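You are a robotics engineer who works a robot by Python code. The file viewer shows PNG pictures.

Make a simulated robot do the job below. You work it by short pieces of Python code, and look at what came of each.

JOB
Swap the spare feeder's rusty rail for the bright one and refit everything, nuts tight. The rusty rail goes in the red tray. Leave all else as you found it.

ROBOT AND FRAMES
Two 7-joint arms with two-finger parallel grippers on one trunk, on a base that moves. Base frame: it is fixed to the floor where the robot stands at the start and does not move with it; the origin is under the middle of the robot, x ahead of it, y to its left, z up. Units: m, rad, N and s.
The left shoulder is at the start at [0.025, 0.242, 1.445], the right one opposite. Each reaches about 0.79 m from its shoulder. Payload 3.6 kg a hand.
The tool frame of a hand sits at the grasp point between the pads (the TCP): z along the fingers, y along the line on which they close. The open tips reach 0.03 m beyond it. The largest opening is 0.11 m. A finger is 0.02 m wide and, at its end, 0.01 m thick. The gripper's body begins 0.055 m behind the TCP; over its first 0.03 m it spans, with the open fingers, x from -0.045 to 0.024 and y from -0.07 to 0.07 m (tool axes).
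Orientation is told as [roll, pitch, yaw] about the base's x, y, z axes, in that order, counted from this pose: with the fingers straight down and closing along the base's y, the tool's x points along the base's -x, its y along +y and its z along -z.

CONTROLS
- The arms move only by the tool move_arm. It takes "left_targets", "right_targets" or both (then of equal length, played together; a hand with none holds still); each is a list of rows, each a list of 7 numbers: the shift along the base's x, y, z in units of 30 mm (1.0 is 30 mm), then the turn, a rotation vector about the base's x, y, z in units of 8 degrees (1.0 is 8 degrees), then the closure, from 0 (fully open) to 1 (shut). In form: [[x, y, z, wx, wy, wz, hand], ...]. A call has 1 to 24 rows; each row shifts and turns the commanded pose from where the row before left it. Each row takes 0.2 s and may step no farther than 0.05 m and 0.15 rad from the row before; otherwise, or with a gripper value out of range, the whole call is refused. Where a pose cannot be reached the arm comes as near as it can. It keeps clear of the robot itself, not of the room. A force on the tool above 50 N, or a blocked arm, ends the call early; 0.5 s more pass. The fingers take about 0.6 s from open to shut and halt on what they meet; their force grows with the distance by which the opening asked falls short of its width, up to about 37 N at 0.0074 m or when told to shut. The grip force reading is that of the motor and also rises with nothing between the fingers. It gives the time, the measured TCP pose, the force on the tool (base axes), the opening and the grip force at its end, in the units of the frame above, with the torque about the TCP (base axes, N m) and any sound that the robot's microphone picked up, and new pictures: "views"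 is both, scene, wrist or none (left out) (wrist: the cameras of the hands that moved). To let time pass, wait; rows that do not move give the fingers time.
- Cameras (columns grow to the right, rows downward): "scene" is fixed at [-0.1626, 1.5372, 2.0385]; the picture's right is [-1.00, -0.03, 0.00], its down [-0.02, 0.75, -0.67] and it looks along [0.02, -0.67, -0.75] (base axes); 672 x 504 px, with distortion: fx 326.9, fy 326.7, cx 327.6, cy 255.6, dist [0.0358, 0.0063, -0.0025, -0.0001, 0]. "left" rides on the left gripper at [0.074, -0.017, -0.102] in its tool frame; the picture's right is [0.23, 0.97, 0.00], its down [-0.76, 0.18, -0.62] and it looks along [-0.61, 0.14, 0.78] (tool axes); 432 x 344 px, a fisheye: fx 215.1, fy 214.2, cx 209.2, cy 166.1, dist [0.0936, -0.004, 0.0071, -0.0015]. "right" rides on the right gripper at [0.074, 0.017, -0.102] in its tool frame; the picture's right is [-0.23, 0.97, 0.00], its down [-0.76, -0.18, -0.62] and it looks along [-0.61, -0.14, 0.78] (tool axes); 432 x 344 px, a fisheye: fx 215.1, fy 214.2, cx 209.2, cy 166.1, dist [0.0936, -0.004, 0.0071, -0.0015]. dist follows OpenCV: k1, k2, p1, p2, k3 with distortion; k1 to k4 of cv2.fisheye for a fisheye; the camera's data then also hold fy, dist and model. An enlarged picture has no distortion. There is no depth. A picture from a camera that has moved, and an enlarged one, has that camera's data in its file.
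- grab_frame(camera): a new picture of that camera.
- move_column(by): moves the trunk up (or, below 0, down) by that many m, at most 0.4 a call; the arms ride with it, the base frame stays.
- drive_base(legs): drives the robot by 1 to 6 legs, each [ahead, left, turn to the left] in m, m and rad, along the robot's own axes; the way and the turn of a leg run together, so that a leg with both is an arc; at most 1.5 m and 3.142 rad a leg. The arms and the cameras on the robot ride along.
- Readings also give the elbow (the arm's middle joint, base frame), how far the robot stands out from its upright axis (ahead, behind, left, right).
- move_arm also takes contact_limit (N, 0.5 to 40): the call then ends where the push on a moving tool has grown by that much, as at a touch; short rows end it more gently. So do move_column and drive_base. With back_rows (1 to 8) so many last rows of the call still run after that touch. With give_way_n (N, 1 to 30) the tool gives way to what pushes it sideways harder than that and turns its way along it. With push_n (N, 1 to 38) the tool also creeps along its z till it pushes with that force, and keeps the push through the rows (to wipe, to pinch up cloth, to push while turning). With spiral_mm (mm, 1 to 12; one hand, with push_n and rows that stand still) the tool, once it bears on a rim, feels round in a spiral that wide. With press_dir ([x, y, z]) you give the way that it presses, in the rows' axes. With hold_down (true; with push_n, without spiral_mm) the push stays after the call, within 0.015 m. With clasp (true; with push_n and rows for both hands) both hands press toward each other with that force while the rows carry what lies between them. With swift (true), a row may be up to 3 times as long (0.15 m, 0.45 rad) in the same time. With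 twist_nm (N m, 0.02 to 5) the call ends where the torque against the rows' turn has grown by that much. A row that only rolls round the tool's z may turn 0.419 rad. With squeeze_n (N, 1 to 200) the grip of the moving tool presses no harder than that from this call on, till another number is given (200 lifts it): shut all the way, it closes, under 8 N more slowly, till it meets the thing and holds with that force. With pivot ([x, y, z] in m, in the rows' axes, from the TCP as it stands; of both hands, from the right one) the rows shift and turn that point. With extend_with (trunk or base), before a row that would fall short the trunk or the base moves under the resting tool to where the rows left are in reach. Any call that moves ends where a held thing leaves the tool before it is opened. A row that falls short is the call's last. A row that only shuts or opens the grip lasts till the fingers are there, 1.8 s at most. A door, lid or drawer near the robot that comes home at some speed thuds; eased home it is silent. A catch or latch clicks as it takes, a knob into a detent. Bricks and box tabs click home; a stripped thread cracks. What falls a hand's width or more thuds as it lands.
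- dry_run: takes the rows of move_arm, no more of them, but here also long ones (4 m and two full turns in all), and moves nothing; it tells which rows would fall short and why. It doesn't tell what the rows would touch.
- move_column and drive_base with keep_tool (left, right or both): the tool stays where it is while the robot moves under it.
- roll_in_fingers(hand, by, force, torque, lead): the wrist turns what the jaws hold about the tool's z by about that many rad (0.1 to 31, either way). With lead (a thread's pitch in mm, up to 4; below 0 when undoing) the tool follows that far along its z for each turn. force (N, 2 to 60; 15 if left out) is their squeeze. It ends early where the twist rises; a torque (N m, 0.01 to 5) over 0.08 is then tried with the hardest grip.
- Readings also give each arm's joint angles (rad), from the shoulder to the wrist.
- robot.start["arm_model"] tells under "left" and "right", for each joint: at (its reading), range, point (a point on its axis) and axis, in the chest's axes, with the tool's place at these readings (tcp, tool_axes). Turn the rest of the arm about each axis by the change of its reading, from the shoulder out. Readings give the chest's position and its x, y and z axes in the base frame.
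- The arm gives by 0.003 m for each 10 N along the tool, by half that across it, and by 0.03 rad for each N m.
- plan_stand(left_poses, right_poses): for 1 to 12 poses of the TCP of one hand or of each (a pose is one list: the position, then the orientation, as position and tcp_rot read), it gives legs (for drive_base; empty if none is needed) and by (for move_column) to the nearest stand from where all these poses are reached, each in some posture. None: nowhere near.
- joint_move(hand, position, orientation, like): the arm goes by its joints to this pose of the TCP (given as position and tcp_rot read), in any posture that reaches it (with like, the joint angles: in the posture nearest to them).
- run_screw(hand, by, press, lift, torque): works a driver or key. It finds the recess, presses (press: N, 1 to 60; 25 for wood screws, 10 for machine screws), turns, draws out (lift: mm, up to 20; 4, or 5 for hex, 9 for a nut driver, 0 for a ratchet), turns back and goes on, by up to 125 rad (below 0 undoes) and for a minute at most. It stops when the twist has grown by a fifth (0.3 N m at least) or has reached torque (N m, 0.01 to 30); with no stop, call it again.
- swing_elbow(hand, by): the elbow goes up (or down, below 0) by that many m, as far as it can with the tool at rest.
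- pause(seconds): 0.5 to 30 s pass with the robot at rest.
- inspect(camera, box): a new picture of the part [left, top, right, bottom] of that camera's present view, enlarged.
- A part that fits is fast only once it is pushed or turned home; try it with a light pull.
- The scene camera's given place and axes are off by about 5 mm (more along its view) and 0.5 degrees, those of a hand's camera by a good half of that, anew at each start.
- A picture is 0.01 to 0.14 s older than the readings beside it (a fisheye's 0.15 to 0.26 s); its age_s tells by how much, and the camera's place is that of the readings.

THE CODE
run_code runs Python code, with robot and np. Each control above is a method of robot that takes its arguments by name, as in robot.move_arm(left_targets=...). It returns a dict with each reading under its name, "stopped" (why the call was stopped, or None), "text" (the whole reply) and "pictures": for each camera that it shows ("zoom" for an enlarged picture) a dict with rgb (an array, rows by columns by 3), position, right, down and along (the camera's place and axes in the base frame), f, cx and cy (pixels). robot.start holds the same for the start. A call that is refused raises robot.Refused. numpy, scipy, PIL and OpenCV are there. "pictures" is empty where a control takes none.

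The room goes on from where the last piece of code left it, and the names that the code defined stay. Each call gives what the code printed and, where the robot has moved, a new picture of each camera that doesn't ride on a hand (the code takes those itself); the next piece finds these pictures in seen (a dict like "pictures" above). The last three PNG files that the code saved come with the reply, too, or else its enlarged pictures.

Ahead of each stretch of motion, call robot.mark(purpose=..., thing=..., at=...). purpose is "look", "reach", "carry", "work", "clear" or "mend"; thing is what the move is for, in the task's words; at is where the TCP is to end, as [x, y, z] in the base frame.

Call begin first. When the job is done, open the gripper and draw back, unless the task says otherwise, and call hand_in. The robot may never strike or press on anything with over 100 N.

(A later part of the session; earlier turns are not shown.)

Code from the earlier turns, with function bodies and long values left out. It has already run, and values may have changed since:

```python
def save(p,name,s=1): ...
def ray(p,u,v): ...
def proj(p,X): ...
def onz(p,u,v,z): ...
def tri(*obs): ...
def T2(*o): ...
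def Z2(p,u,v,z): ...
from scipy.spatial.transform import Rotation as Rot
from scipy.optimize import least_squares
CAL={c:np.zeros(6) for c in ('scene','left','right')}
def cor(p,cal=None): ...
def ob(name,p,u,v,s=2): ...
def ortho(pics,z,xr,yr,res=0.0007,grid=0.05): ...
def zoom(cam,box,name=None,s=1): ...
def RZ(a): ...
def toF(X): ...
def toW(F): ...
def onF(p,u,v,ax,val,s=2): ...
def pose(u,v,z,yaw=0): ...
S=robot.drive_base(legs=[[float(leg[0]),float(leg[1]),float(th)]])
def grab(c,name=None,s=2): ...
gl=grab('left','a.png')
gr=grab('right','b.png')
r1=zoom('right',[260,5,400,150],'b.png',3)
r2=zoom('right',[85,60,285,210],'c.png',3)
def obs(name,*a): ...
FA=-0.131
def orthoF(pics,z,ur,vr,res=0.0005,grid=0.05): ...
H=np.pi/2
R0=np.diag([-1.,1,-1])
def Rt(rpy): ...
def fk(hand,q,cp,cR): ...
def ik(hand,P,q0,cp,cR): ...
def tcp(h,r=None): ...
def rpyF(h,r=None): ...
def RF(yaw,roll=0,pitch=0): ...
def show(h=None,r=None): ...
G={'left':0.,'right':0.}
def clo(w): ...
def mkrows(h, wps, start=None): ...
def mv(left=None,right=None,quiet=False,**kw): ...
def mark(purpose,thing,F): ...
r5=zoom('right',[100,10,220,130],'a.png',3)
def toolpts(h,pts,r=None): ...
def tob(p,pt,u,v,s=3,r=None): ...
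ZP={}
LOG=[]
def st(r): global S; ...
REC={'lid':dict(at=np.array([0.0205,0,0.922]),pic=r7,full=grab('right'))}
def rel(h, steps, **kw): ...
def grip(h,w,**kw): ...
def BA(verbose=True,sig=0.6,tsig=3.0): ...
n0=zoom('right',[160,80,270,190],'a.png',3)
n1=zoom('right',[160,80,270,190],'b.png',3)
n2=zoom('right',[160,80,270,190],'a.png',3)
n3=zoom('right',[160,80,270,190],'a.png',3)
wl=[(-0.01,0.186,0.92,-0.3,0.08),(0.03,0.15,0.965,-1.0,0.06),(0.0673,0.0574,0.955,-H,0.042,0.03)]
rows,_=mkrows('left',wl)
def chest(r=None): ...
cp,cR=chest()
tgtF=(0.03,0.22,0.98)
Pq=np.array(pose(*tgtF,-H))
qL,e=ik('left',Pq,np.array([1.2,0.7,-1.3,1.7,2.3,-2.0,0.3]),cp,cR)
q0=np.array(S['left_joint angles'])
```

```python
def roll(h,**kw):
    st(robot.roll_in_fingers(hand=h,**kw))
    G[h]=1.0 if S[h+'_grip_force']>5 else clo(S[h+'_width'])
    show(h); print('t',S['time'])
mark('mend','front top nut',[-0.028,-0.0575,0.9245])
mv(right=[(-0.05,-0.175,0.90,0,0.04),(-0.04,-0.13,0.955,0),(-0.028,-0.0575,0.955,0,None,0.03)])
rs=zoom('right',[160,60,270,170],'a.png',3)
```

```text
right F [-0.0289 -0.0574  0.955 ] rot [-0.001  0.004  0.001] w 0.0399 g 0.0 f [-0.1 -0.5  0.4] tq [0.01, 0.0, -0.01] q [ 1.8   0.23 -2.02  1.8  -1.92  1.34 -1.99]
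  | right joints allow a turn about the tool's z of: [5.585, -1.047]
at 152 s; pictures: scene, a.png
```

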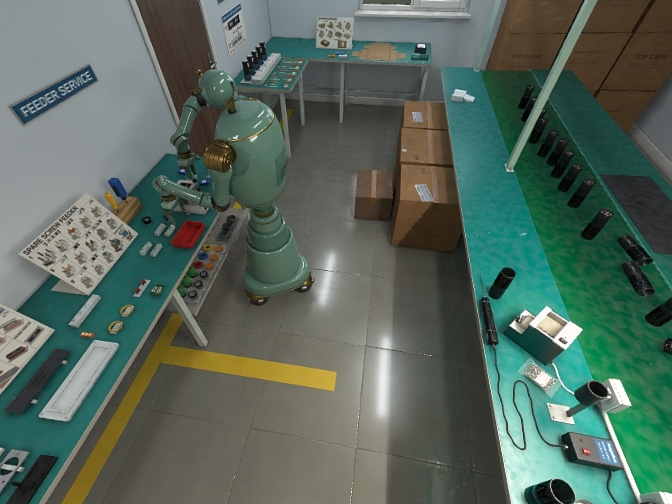

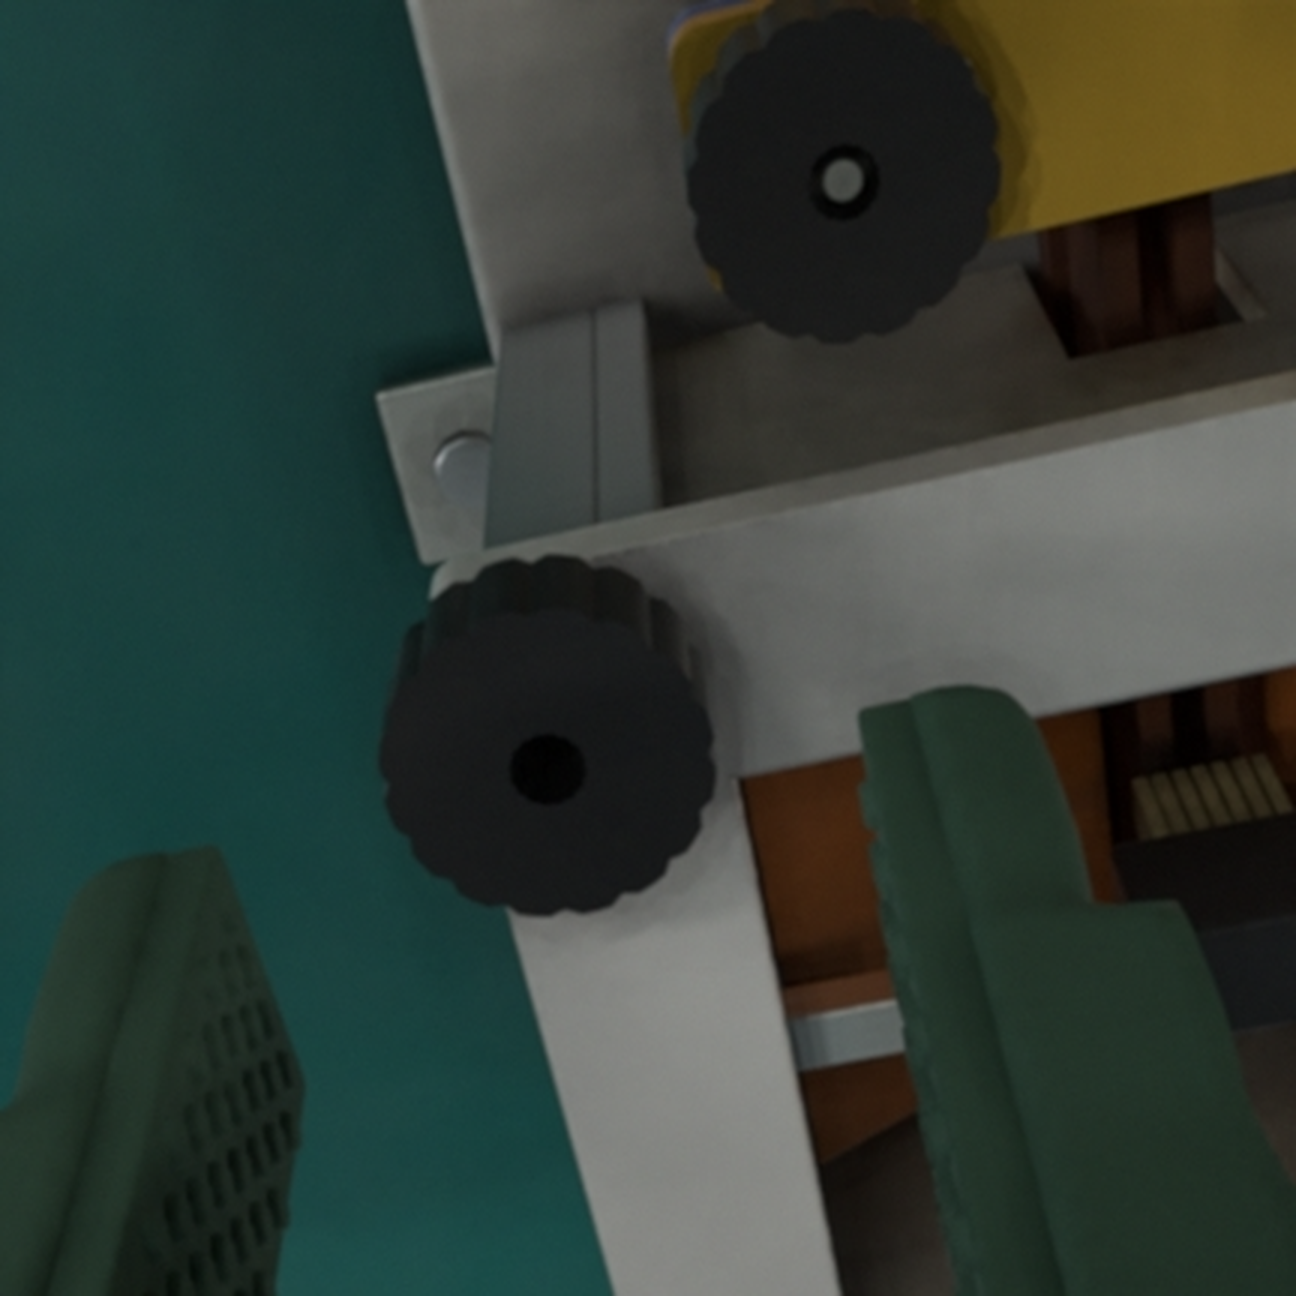

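```python
print(onF(rs,548,769,2,0.9057,3), onF(rs,843,180,2,0.8608,3), onF(rs,737,778,2,0.886,3))
print('post foot',onF(rs,641,299,2,0.81,3),onF(rs,503,327,2,0.81,3),onF(rs,593,309,2,0.81,3))
print('wall foot',onF(rs,1022,266,2,0.81,3),onF(rs,660,347,2,0.81,3))
mv(right=[(-0.028,-0.0575,0.9245,0,0.034,0.012)])
grip('right',0,squeeze_n=20)
n4=zoom('right',[160,80,270,190],'a.png',3)
rel('right',[(0,0,0.008,0,None,3)],contact_limit=6)
n5=zoom('right',[160,80,270,190],'b.png',3)
```

```text
[-0.0306 -0.0575  0.9057] [-0.0535 -0.0287  0.8608] [-0.0169 -0.0452  0.886 ]
post foot [-0.0335 -0.0483  0.81  ] [-0.0339 -0.0628  0.81  ] [-0.0336 -0.0533  0.81  ]
wall foot [-0.0282 -0.0098  0.81  ] [-0.0284 -0.0473  0.81  ]
right F [-0.0267 -0.0584  0.923 ] rot [ 0.001 -0.002  0.   ] w 0.034 g 0.0 f [ 0.4 -0.2 -0.1] tq [0.0, 0.0, 0.03] q [ 1.74  0.21 -2.05  1.76 -1.96  1.3  -1.97]
  | right joints allow a turn about the tool's z of: [5.411, -1.047]
right F [-0.0264 -0.0585  0.9226] rot [ 0.001 -0.002  0.   ] w 0.0241 g 18.3 f [0.5 1.  0.2] tq [0.0, -0.05, -0.02] q [ 1.74  0.21 -2.05  1.76 -1.96  1.3  -1.97]
  | right joints allow a turn about the tool's z of: [5.411, -1.047]
right F [-0.0264 -0.0585  0.9227] rot [-0.001 -0.001  0.002] w 0.024 g 17.6 f [-0.8  0.5  0.2] tq [0.04, 0.02, 0.01] q [ 1.74  0.21 -2.05  1.76 -1.96  1.3  -1.97]
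STOPPED stopped in row 2 (right hand): the force on the tool changed by as much as was asked; the commanded pose now lies on the row's line, as far along as the tool got
  | right joints allow a turn about the tool's z of: [5.411, -1.047]
  | stopped in row 2 (right hand): the force on the tool changed by as much as was asked; the commanded pose now lies on the row's line, as far along as the tool got
at 155 s; pictures: scene, a.png, b.png
```

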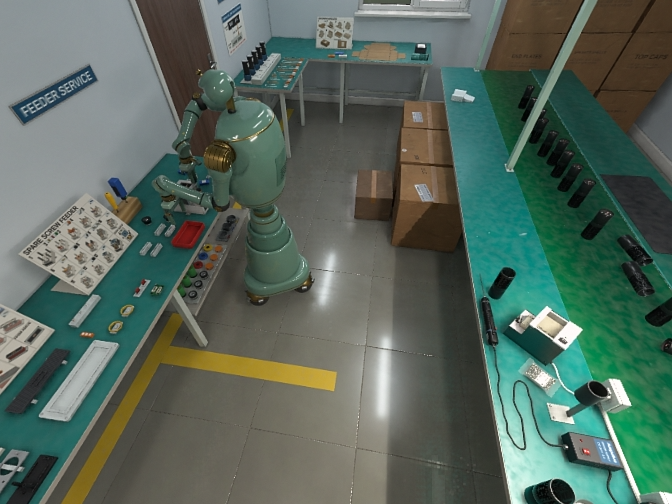

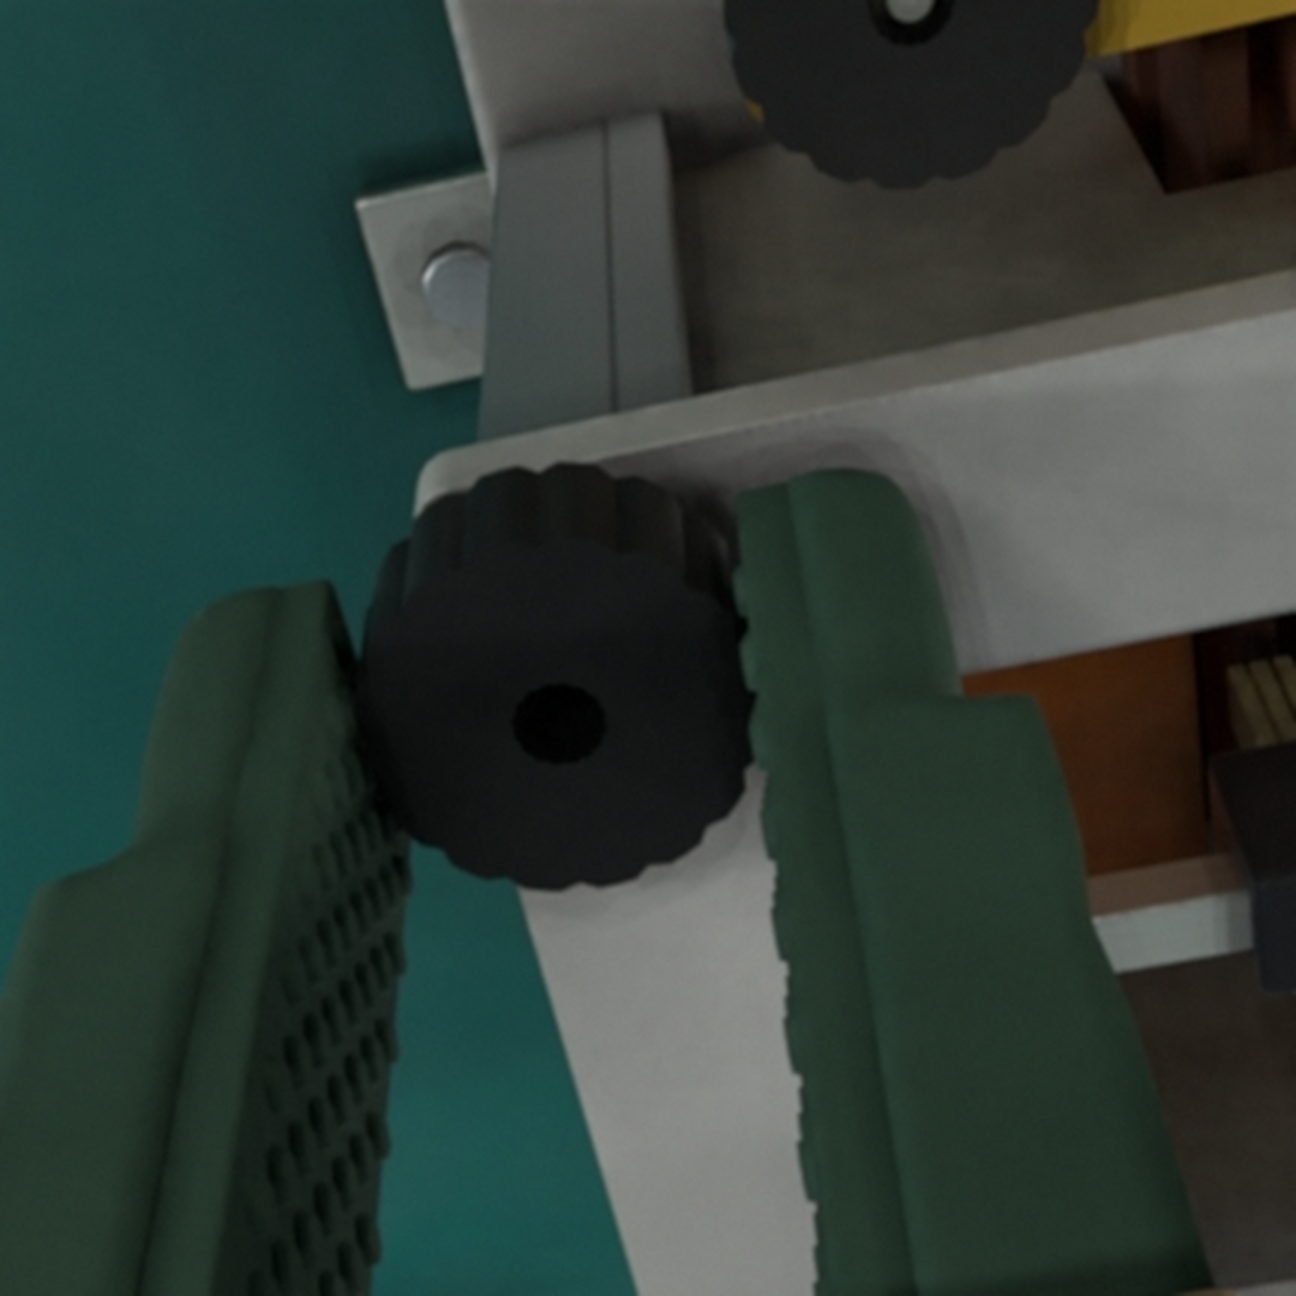

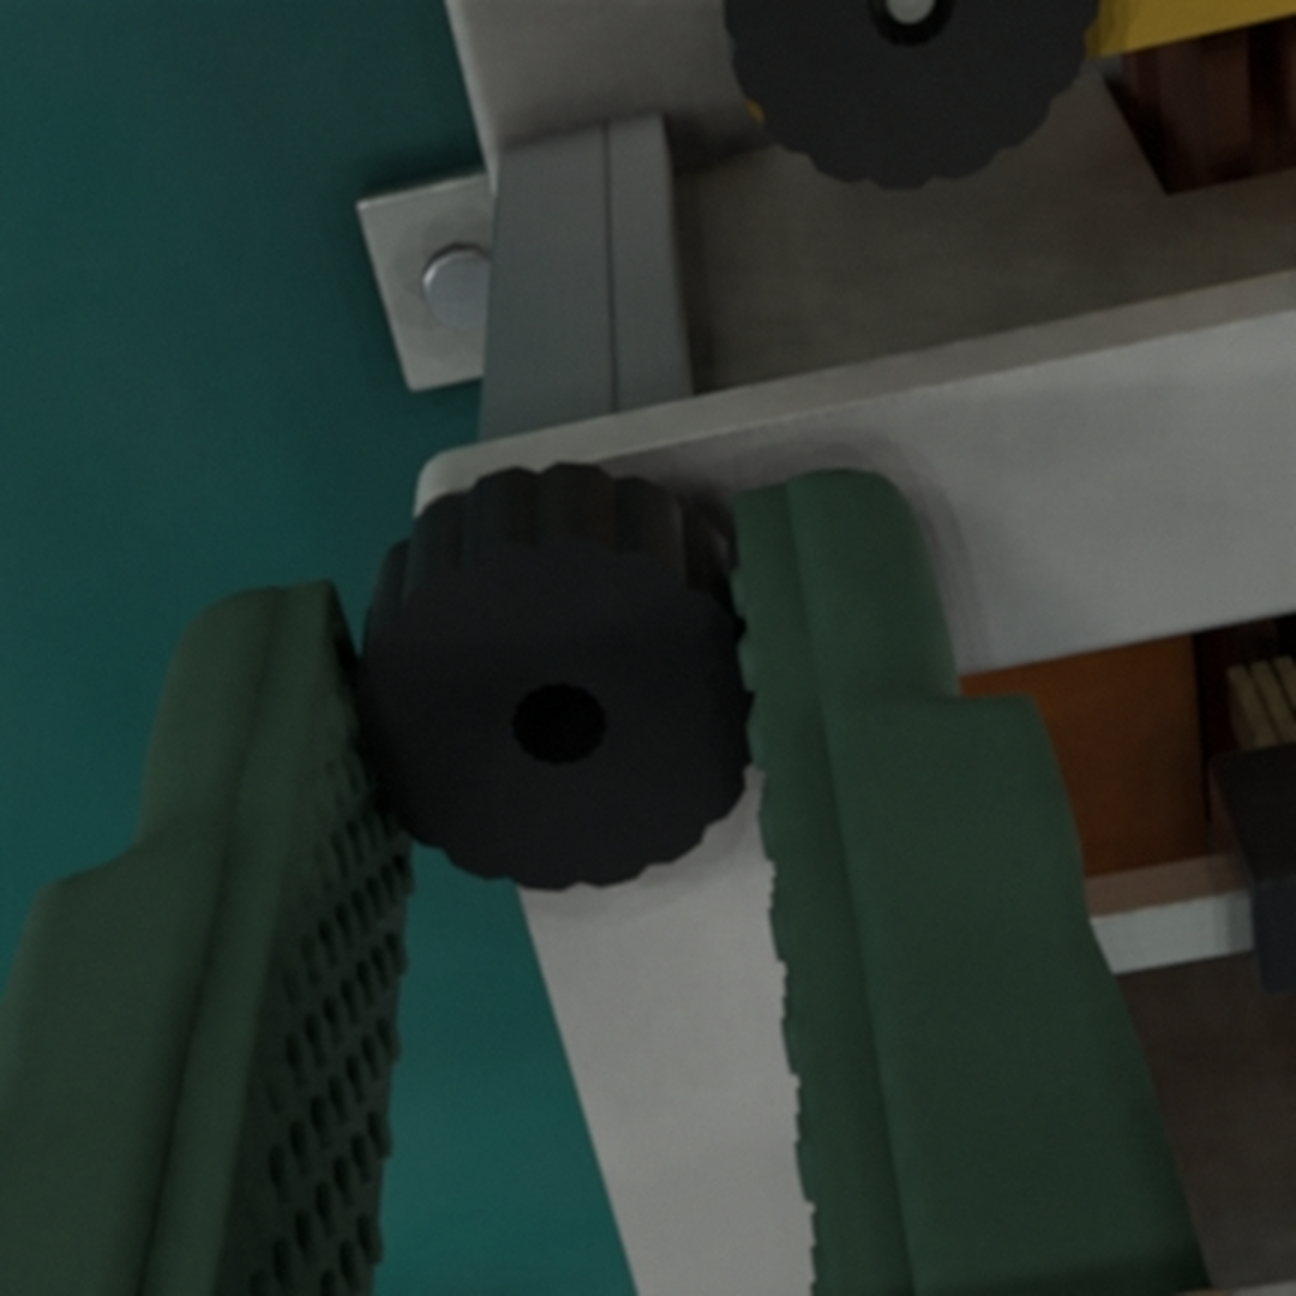

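```python
def toolray(p,u,v,s=3,r=None):
    # ray in the tool frame from the nominal mount and the fitted correction
    h=p['cam']; sg=1 if h=='right' else -1
    q=dict(p); q.update(MOUNT[h]); return ray(cor(q),(u+.5)/s-.5,(v+.5)/s-.5)
MOUNT={}
acc={'left':[],'right':[]}
for h in acc:
    p=grab(h); R=Rt(S[h+'_tcp_rot']); t=np.array(S[h+'_position'])
    print(h,(np.array(p['position'])-t)@R,[np.array(p[k])@R for k in('right','down','along')])
p0={'left':(gl,),'right':(gr,)}
def mount(sg):
    a=np.array([-0.6067,-sg*0.1424,0.782]); a/=np.linalg.norm(a); r_=np.array([-sg*0.2285,0.9735,0.0]); r_-=a*(a@r_); r_/=np.linalg.norm(r_)
    return dict(position=np.array([0.0738,sg*0.0173,-0.1021]),right=r_,down=np.cross(a,r_),along=a)
MOUNT={'left':mount(-1),'right':mount(1)}; print(MOUNT)
def intool(p,u,v,ax,val,s=3):
    o,d=toolray(p,u,v,s); return o+d*(val-o[ax])/d[ax]
print(intool(n1,562,767,2,0.0185),intool(n2,566,767,2,0.0185),intool(n5,559,723,2,0.0192))
mark('work','front top nut',[-0.028,-0.0575,0.924])
grip('right',0.032)
rel('right',[(-0.002,0,0,0,None,1)])
n6=zoom('right',[160,80,270,190],'a.png',3)
roll('right',by=-6.28,force=20,torque=0.5,lead=-1.5)
n7=zoom('right',[160,80,270,190],'b.png',3)
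```

```text
left [ 0.0742 -0.0167 -0.1024] [array([0.2267, 0.9739, 0.0001]), array([-0.7606,  0.177 , -0.6247]), array([-0.6084,  0.1416,  0.7808])]
right [ 0.073   0.0183 -0.1031] [array([-0.2285,  0.9736, -0.0005]), array([-0.7615, -0.179 , -0.623 ]), array([-0.6066, -0.1419,  0.7822])]
{'left': {'position': array([ 0.0738, -0.0173, -0.1021]), 'right': array([0.2285, 0.9735, 0.    ]), 'down': array([-0.7614,  0.1787, -0.6232]), 'along': array([-0.6067,  0.1424,  0.782 ])}, 'right': {'position': array([ 0.0738,  0.0173, -0.1021]), 'right': array([-0.2285,  0.9735, -0.    ]), 'down': array([-0.7614, -0.1787, -0.6232]), 'along': array([-0.6067, -0.1424,  0.782 ])}}
[0.0003 0.0003 0.0185] [0.0003 0.0005 0.0185] [0.0029 0.0007 0.0192]
right F [-0.0247 -0.058   0.9238] rot [-0.001 -0.001  0.002] w 0.0317 g 0.3 f [-0.6 -0.1  0.1] tq [0.01, -0.01, 0.0] q [ 1.74  0.21 -2.05  1.75 -1.96  1.3  -1.98]
  | right joints allow a turn about the tool's z of: [5.411, -1.047]
right F [-0.0284 -0.0582  0.9237] rot [-0.001 -0.001  0.   ] w 0.0317 g 0.1 f [-0.4  0.3 -0.5] tq [0.01, -0.02, 0.02] q [ 1.74  0.21 -2.05  1.76 -1.96  1.3  -1.97]
  | right joints allow a turn about the tool's z of: [5.411, -1.047]
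right F [-0.0281 -0.0587  0.9252] rot [ 0.001  0.007 -0.015] w 0.0376 g 0.0 f [-0.5 -0.5  0.9] tq [0.03, 0.0, 0.01] q [ 1.78  0.19 -2.1   1.76 -1.9   1.24 -1.94]
  | fingers rolled: -6.283
  | strokes: 3
t 187.1
at 187 s; pictures: scene, a.png, b.png
```

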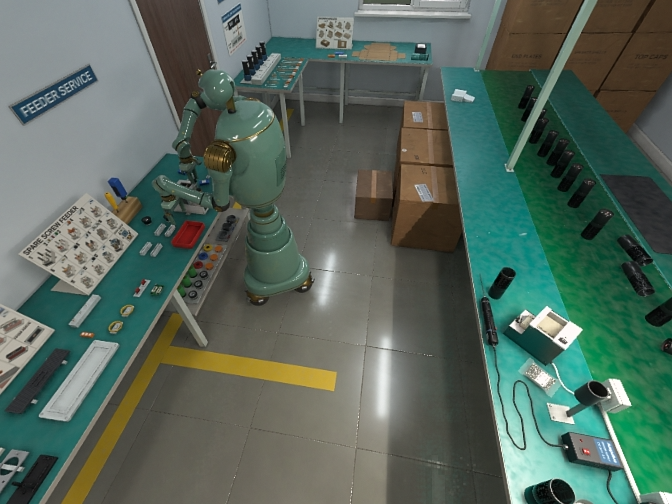

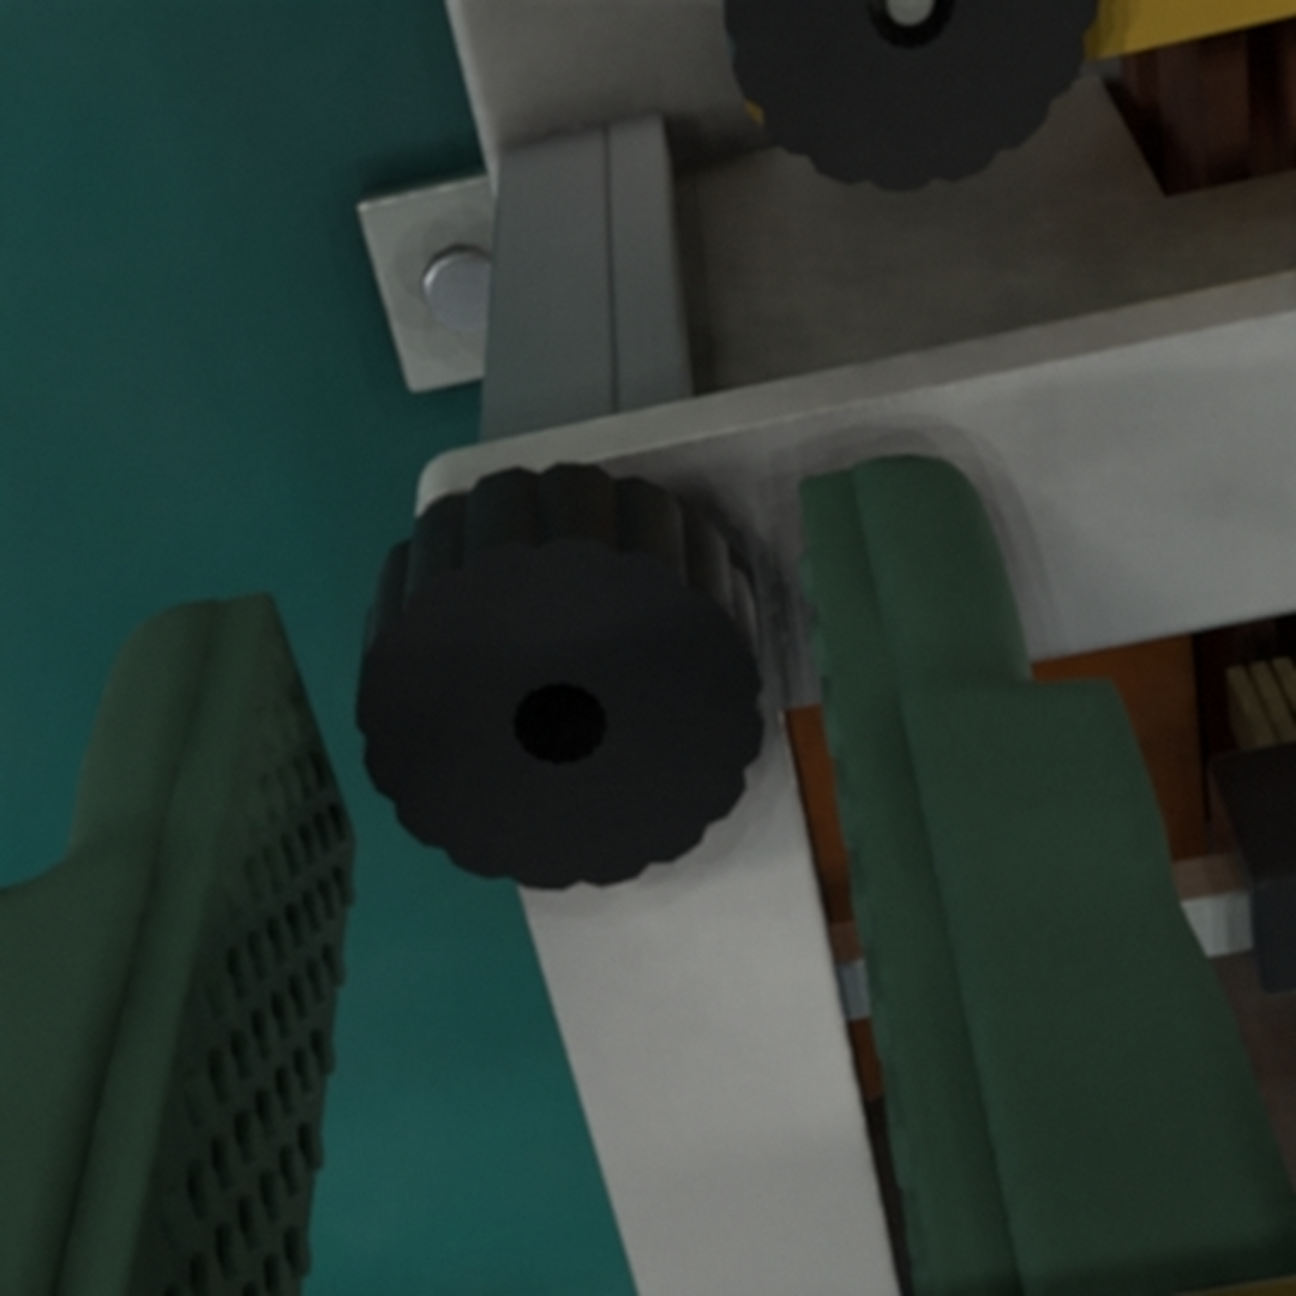

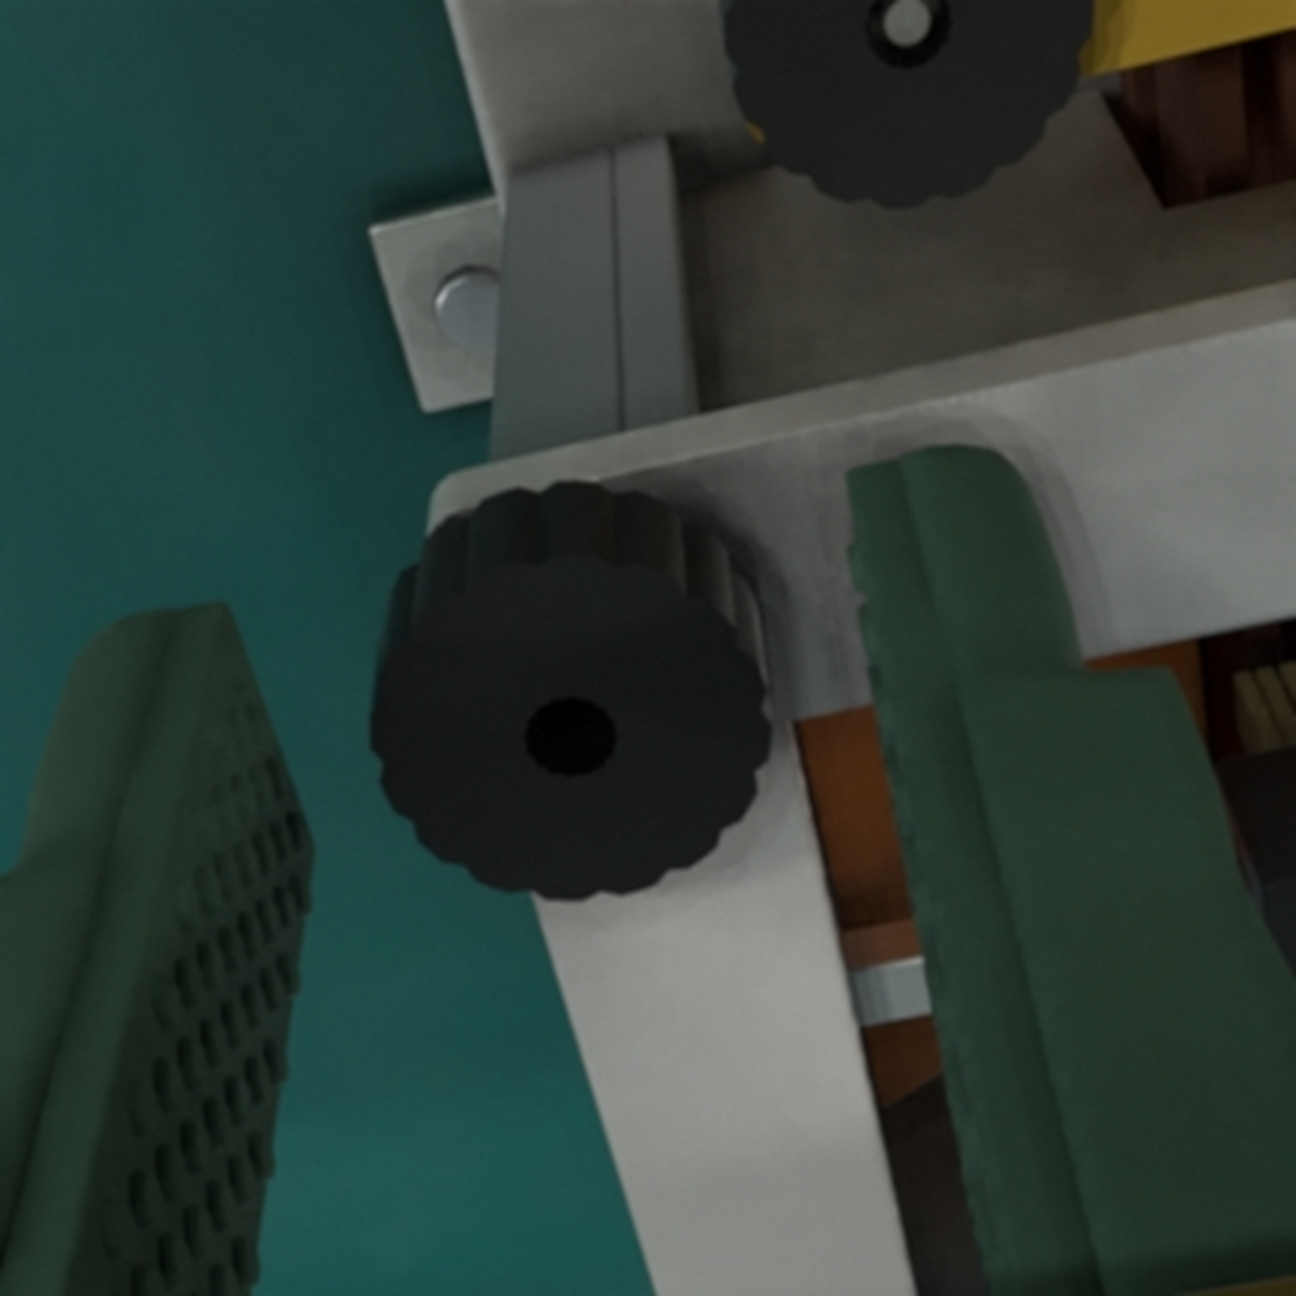

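```python
obs('sR',(n2,1072,361),(rs,843,180),(n0,123,160),(n7,906,20))
obs('opFR',(n0,720,441),(rs,737,778),(n7,795,722))
obs('nF',(n0,573,762))
obs('tabR',(n2,297,190),(r1,79,833),(r2,1198,320))
obs('pfR',(n2,676,228),(rs,641,299),(n7,667,136),(r5,719,616))
obs('tabRc',(n2,259,50),(rs,376,396),(n7,369,229),(r1,44,804),(r2,1161,285))
ZP['bb']=(0.7499,0.0005); ZP['bb2']=(0.7499,0.0005)
P=BA()
def pnp(p,pts,s=3,sp=0.0015,sr=0.005,verbose=True):
    X=np.array([P[n] if isinstance(n,str) else toW(n) for n,_,_ in pts]); uv=np.array([[(u+.5)/s-.5,(v+.5)/s-.5] for _,u,v in pts])
    c0=CAL[p['cam']]
    f=lambda d: np.r_[((proj(cor(p,{p['cam']:c0+d}),X)-uv)/0.6).ravel(),d[:3]/sr,d[3:]/sp]
    d=least_squares(f,np.zeros(6),x_scale=0.001).x
    q=cor(p,{p['cam']:c0+d}); q['cam']='fix'; q['hand']=p['cam']
    if verbose: print('pnp res',np.round(np.hypot(*(f(d)[:-6].reshape(-1,2).T))*0.6,1),'d',np.round(d*1000,1))
    return q
CAL['fix']=np.zeros(6)
def toolpose(q):
    h=q['hand']; m=cor(dict(MOUNT[h],cam=h))
    Rc=np.stack([q['right'],q['down'],q['along']],1); Rm=np.stack([m['right'],m['down'],m['along']],1)
    R=Rc@Rm.T; t=q['position']-R@m['position']
    e=Rot.from_matrix(RZ(-FA)@R@R0.T).as_euler('xyz')
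    return toF(t),e
def onvert(q,u,v,uvF,s=3):
    o,d=ray(cor(q),(u+.5)/s-.5,(v+.5)/s-.5); o=toF(o); d=d@RZ(FA)
    t=((np.array(uvF)-o[:2])@d[:2])/(d[:2]@d[:2]); return o+d*t
nFu=toF(P['nF'])[:2]
for nm,p,pts,nu in [('n0',n0,[('sR',123,160),('opFR',720,441)],(573,762)),('n1',n1,[('sR',106,157),('opFR',711,433)],(562,767)),
  ('n2',n2,[('sR',1072,361),('tabR',297,190),('pfR',676,228)],(566,767)),('n3',n3,[('sR',1066,316),('tabR',294,162),('pfR',671,194)],(563,756)),
  ('rs',rs,[('sR',843,180),('opFR',737,778),('pfR',641,299),('tabRc',376,396)],(548,769)),
  ('n4',n4,[('sR',909,3),('pfR',661,113),('tabRc',356,203)],(559,723)),('n7',n7,[('sR',906,20),('pfR',667,136),('tabRc',369,229),('opFR',795,722)],(570,737))]:
    q=pnp(p,pts); print(nm,'nut',onvert(q,*nu,nFu),'tool',*toolpose(q))
```

```text
{'scene': array([ 0.003 , -0.0095, -0.0042,  0.0015,  0.0003, -0.0068]), 'left': array([-0.0023,  0.0019,  0.0021, -0.0017,  0.0015,  0.0058]), 'right': array([ 0.0014,  0.0021, -0.0025,  0.0012, -0.0004, -0.0032])}
bb [-0.0982 -0.0631  0.7497] sd [0.6 0.7 0.4] [0.9, 0.6]
bb2 [-0.0985  0.0639  0.7501] sd [0.6 0.7 0.4] [0.2, 0.2, 0.4]
bl0 [ 0.0234 -0.2438  0.7666] sd [0.7 1.  1.1] [0.2, 0.4, 0.2]
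bl1 [ 0.012  -0.2207  0.767 ] sd [0.7 1.  1. ] [0.3, 0.7, 0.4]
bl2 [ 0.0336 -0.2108  0.7674] sd [0.7 0.9 1. ] [0.6, 0.2, 0.9]
bl3 [ 0.0451 -0.2332  0.767 ] sd [0.8 1.  1.1] [0.8, 0.3, 1.0]
bt [-0.0982 -0.0633  0.8087] sd [0.5 0.5 0.6] [0.3, 0.2, 0.9, 0.1, 0.3]
bt2 [-0.0981  0.0641  0.8081] sd [0.5 0.6 0.6] [0.1, 0.1, 1.1, 0.4]
fb0 [ 0.1761 -0.1757  0.7591] sd [1.2 1.1 1.5] [0.2, 0.2]
fb1 [ 0.1764 -0.1053  0.7586] sd [1.2 0.9 1.5] [0.4, 0.4]
frBR [ 0.0776 -0.0677  0.8832] sd [1.6 2.5 2. ] [1.2, 0.5]
frFL [-0.037   0.0665  0.8844] sd [0.5 0.5 0.6] [2.2, 2.5, 0.3]
knob [0.0195 0.0001 0.9054] sd [0.4 0.4 0.6] [0.9, 0.5, 0.1, 0.5, 0.1]
lidBL [0.0566 0.0479 0.8872] sd [0.9 1.1 1.2] [0.6, 0.4]
lidBR [ 0.0563 -0.0457  0.8892] sd [1.2 1.9 1.7] [0.7, 0.8]
lidFL [-0.0182  0.0476  0.8873] sd [0.5 0.5 0.6] [1.1, 2.0, 1.1, 0.1]
lidFR [-0.0183 -0.0459  0.8884] sd [0.4 0.6 0.8] [2.1, 0.8, 0.2]
nB [0.0673 0.0578 0.8993] sd [0.5 0.6 0.6] [0.1, 0.1]
nF [-0.028  -0.0571  0.8994] sd [0.4 0.4 0.6] [0.4, 0.5, 0.3, 0.5, 0.2, 0.5, 0.5]
opFR [-0.0159 -0.0444  0.8862] sd [0.4 0.4 0.6] [1.2, 0.5, 0.8, 0.5, 0.6]
pfR [-0.0326 -0.0476  0.8094] sd [0.5 0.4 0.9] [0.4, 0.1, 0.2, 0.6]
redFR [-0.093  -0.0067  0.8379] sd [0.5 0.5 0.5] [1.4, 2.1, 0.5, 0.3]
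sL [-0.0525  0.0281  0.8604] sd [0.4 0.5 0.5] [0.3, 0.5, 0.5, 0.2, 0.4, 0.3]
sR [-0.0525 -0.0279  0.8603] sd [0.4 0.4 0.5] [0.3, 0.6, 0.6, 0.5, 0.2, 0.6, 0.2, 0.2, 0.1, 0.3, 0.4]
tabL [-0.0008  0.0757  0.754 ] sd [0.7 0.8 1. ] [0.2, 0.2, 0.5]
tabR [-0.0009 -0.0764  0.7553] sd [1.3 0.6 3.3] [0.2, 1.3, 0.2]
tabRc [-0.012  -0.0861  0.752 ] sd [0.7 0.5 1.5] [0.1, 0.5, 0.3, 0.3, 0.4]
yBL [-0.0633  0.0111  0.8541] sd [0.4 0.4 0.5] [1.9, 0.4, 1.5, 0.5, 0.4, 2.9]
yFL [-0.0793  0.0112  0.8547] sd [0.5 0.5 0.5] [1.8, 0.4, 0.8, 0.2]
yFR [-0.0791 -0.0107  0.8548] sd [0.4 0.4 0.5] [0.4, 1.3, 0.4, 0.3, 0.5, 0.8]
tool [[-2.2, 2.1], [-1.3, 1.8], [-7.0, 3.2], [4.1, -2.6], [0.4, -2.1], [3.9, -1.6]]
pose dev [[-0.9, 1.4, -0.4, -0.0, 0.7, 0.9], [-0.0, -0.7, 1.2, -0.2, -0.5, -0.2], [-1.5, 1.4, 0.1, 0.4, -0.5, -0.2], [0.3, -0.3, -0.1, 0.7, 0.8, -0.2], [0.8, 1.1, 0.3, 0.5, -0.3, -0.2], [-1.0, -0.6, 1.1, -0.5, 0.1, 0.3], [1.2, -2.4, -1.6, -1.5, 0.1, -0.2], [1.2, 1.2, 0.1, 0.6, -0.6, -0.1], [-1.9, 1.5, -0.8, 0.7, 0.9, -0.2], [1.7, -0.3, 0.2, -0.4, -0.7, 0.1]]
pnp res [0.2 0.2] d [-2.4  1.4 -3.1  0.9  0.7 -0.1]
n0 nut [-0.028  -0.0571  0.899 ] tool [-0.0291 -0.0569  0.9183] [ 0.0011 -0.002  -1.5628]
pnp res [0.2 0.2] d [-0.6 -0.1 -1.4 -1.1 -0.8  1.5]
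n1 nut [-0.0281 -0.0571  0.8999] tool [-0.0289 -0.0583  0.9168] [ 0.0045  0.0045 -1.5699]
pnp res [0.2 0.2 0.4] d [ 0.5  0.8  0.3  0.6 -0.3 -0.2]
n2 nut [-0.0279 -0.0573  0.9024] tool [-0.0283 -0.0586  0.923 ] [0.0122 0.001  0.7062]
pnp res [0.2 0.2 0.4] d [ 0.3 -0.4 -0.8  0.3 -0.6 -0.3]
n3 nut [-0.0277 -0.0577  0.9087] tool [-0.0263 -0.0579  0.9272] [0.018  0.0032 0.7138]
pnp res [0.  0.2 0.1 0.2] d [ 1.3 -1.  -0.9  0.9  1.  -0.3]
rs nut [-0.0281 -0.0572  0.9027] tool [-0.0283 -0.0561  0.9548] [-0.0024  0.0041  0.0045]
pnp res [0.3 0.5 0.2] d [-2.   0.  -1.5 -0.7 -1.1 -0.6]
n4 nut [-0.0281 -0.0573  0.9021] tool [-0.0267 -0.0579  0.9235] [-0.0014 -0.0037  0.003 ]
pnp res [0.3 0.3 0.2 0.3] d [-1.6 -0.8  2.8 -0.6 -0.   0.2]
n7 nut [-0.0281 -0.0574  0.9026] tool [-0.0283 -0.0583  0.9251] [ 0.0004  0.0059 -0.0153]
at 187 s; pictures: none, as the robot has not moved
```

```python
roll('right',by=-12.5,force=20,torque=0.5,lead=-0.8)
n8=zoom('right',[160,80,270,190],'a.png',3)
```

```text
right F [-0.0285 -0.0577  0.9272] rot [ 0.001  0.016 -0.097] w 0.0376 g 0.0 f [-0.5 -0.8 -0.4] tq [-0.03, 0.0, 0.01] q [ 1.81  0.18 -2.13  1.76 -1.84  1.2  -1.86]
  | fingers rolled: -12.497
  | strokes: 5
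t 244.7
at 245 s; pictures: scene, a.png
```

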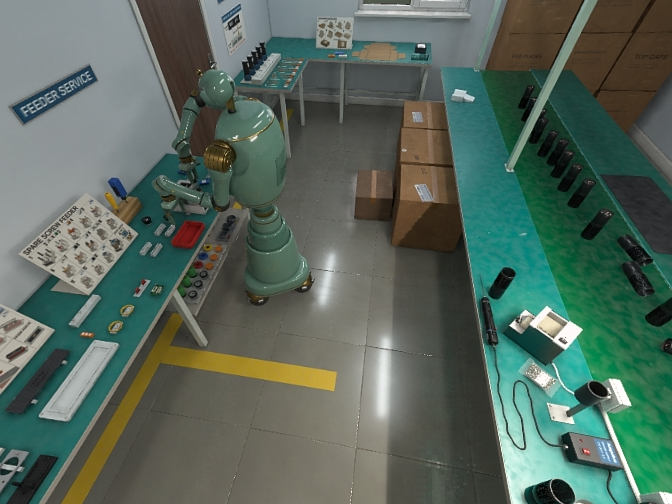

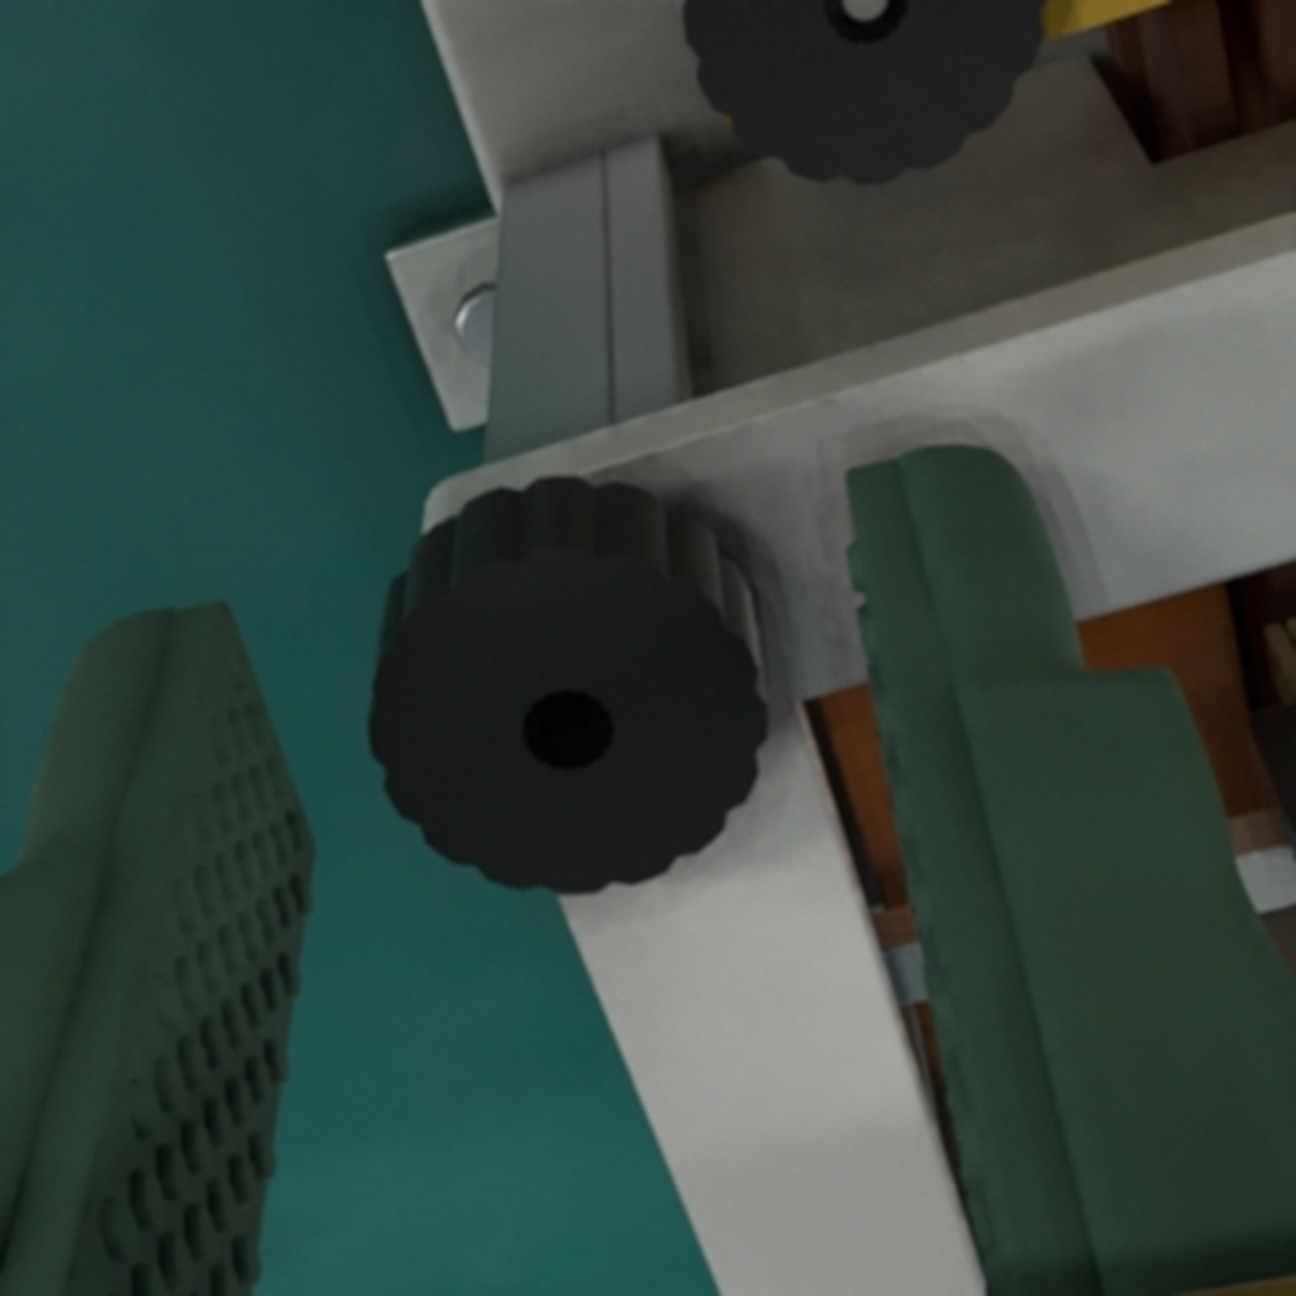

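```python
q=pnp(n8,[('sR',866,2),('pfR',657,136),('tabRc',386,255),('opFR',803,700)]); print(onvert(q,568,730,nFu),*toolpose(q))
zz=zoom('scene',[180,172,212,196],'a.png',2)
g=grab('left','b.png')
for r in LOG[-12:]: print(r['time'],toF(r['right_position']),r['right_tcp_rot'],r['right_ft_force'],r['right_wrist_torque'])
```

```text
pnp res [0.4 0.3 0.1 0.3] d [-3.   1.9  1.7 -0.2  1.2 -1.5]
[-0.0282 -0.0576  0.9027] [-0.0292 -0.0582  0.9276] [ 0.0049  0.0118 -0.0966]
145.1 [-0.0268 -0.0594  0.9279] [0.017, 0.004, 0.581] [-0.2, 0.3, -0.1] [-0.02, -0.01, -0.01]
145.9 [-0.0271 -0.0591  0.957 ] [0.021, 0.004, 0.581] [0.2, 0.6, 0.5] [0.02, 0.0, -0.01]
148.1 [-0.0485 -0.177   0.7894] [-0.003, -0.002, -0.129] [0.6, -0.9, 0.3] [-0.01, 0.0, -0.02]
149.6 [-0.0516 -0.1741  0.7799] [-0.001, -0.004, -0.129] [0.5, -0.3, 1.7] [0.02, 0.0, 0.02]
152.0 [-0.0289 -0.0574  0.955 ] [-0.001, 0.004, -0.13] [-0.2, -0.5, 0.4] [0.01, 0.0, -0.01]
153.0 [-0.0267 -0.0584  0.923 ] [0.001, -0.002, -0.131] [0.4, -0.3, -0.1] [0.0, 0.0, 0.03]
153.9 [-0.0264 -0.0585  0.9226] [0.001, -0.002, -0.131] [0.6, 0.9, 0.2] [0.0, -0.05, -0.02]
154.9 [-0.0264 -0.0585  0.9227] [-0.001, -0.001, -0.129] [-0.7, 0.6, 0.2] [0.04, 0.02, 0.01]
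155.6 [-0.0247 -0.058   0.9238] [-0.001, -0.001, -0.129] [-0.6, 0.0, 0.1] [0.01, -0.01, 0.0]
156.1 [-0.0284 -0.0582  0.9237] [-0.001, -0.001, -0.131] [-0.4, 0.4, -0.5] [0.01, -0.02, 0.02]
187.1 [-0.0281 -0.0587  0.9252] [0.001, 0.007, -0.146] [-0.6, -0.4, 0.9] [0.03, 0.0, 0.01]
244.7 [-0.0285 -0.0577  0.9272] [0.001, 0.016, -0.228] [-0.6, -0.7, -0.4] [-0.03, 0.0, 0.01]
at 245 s; pictures: a.png, b.png
```

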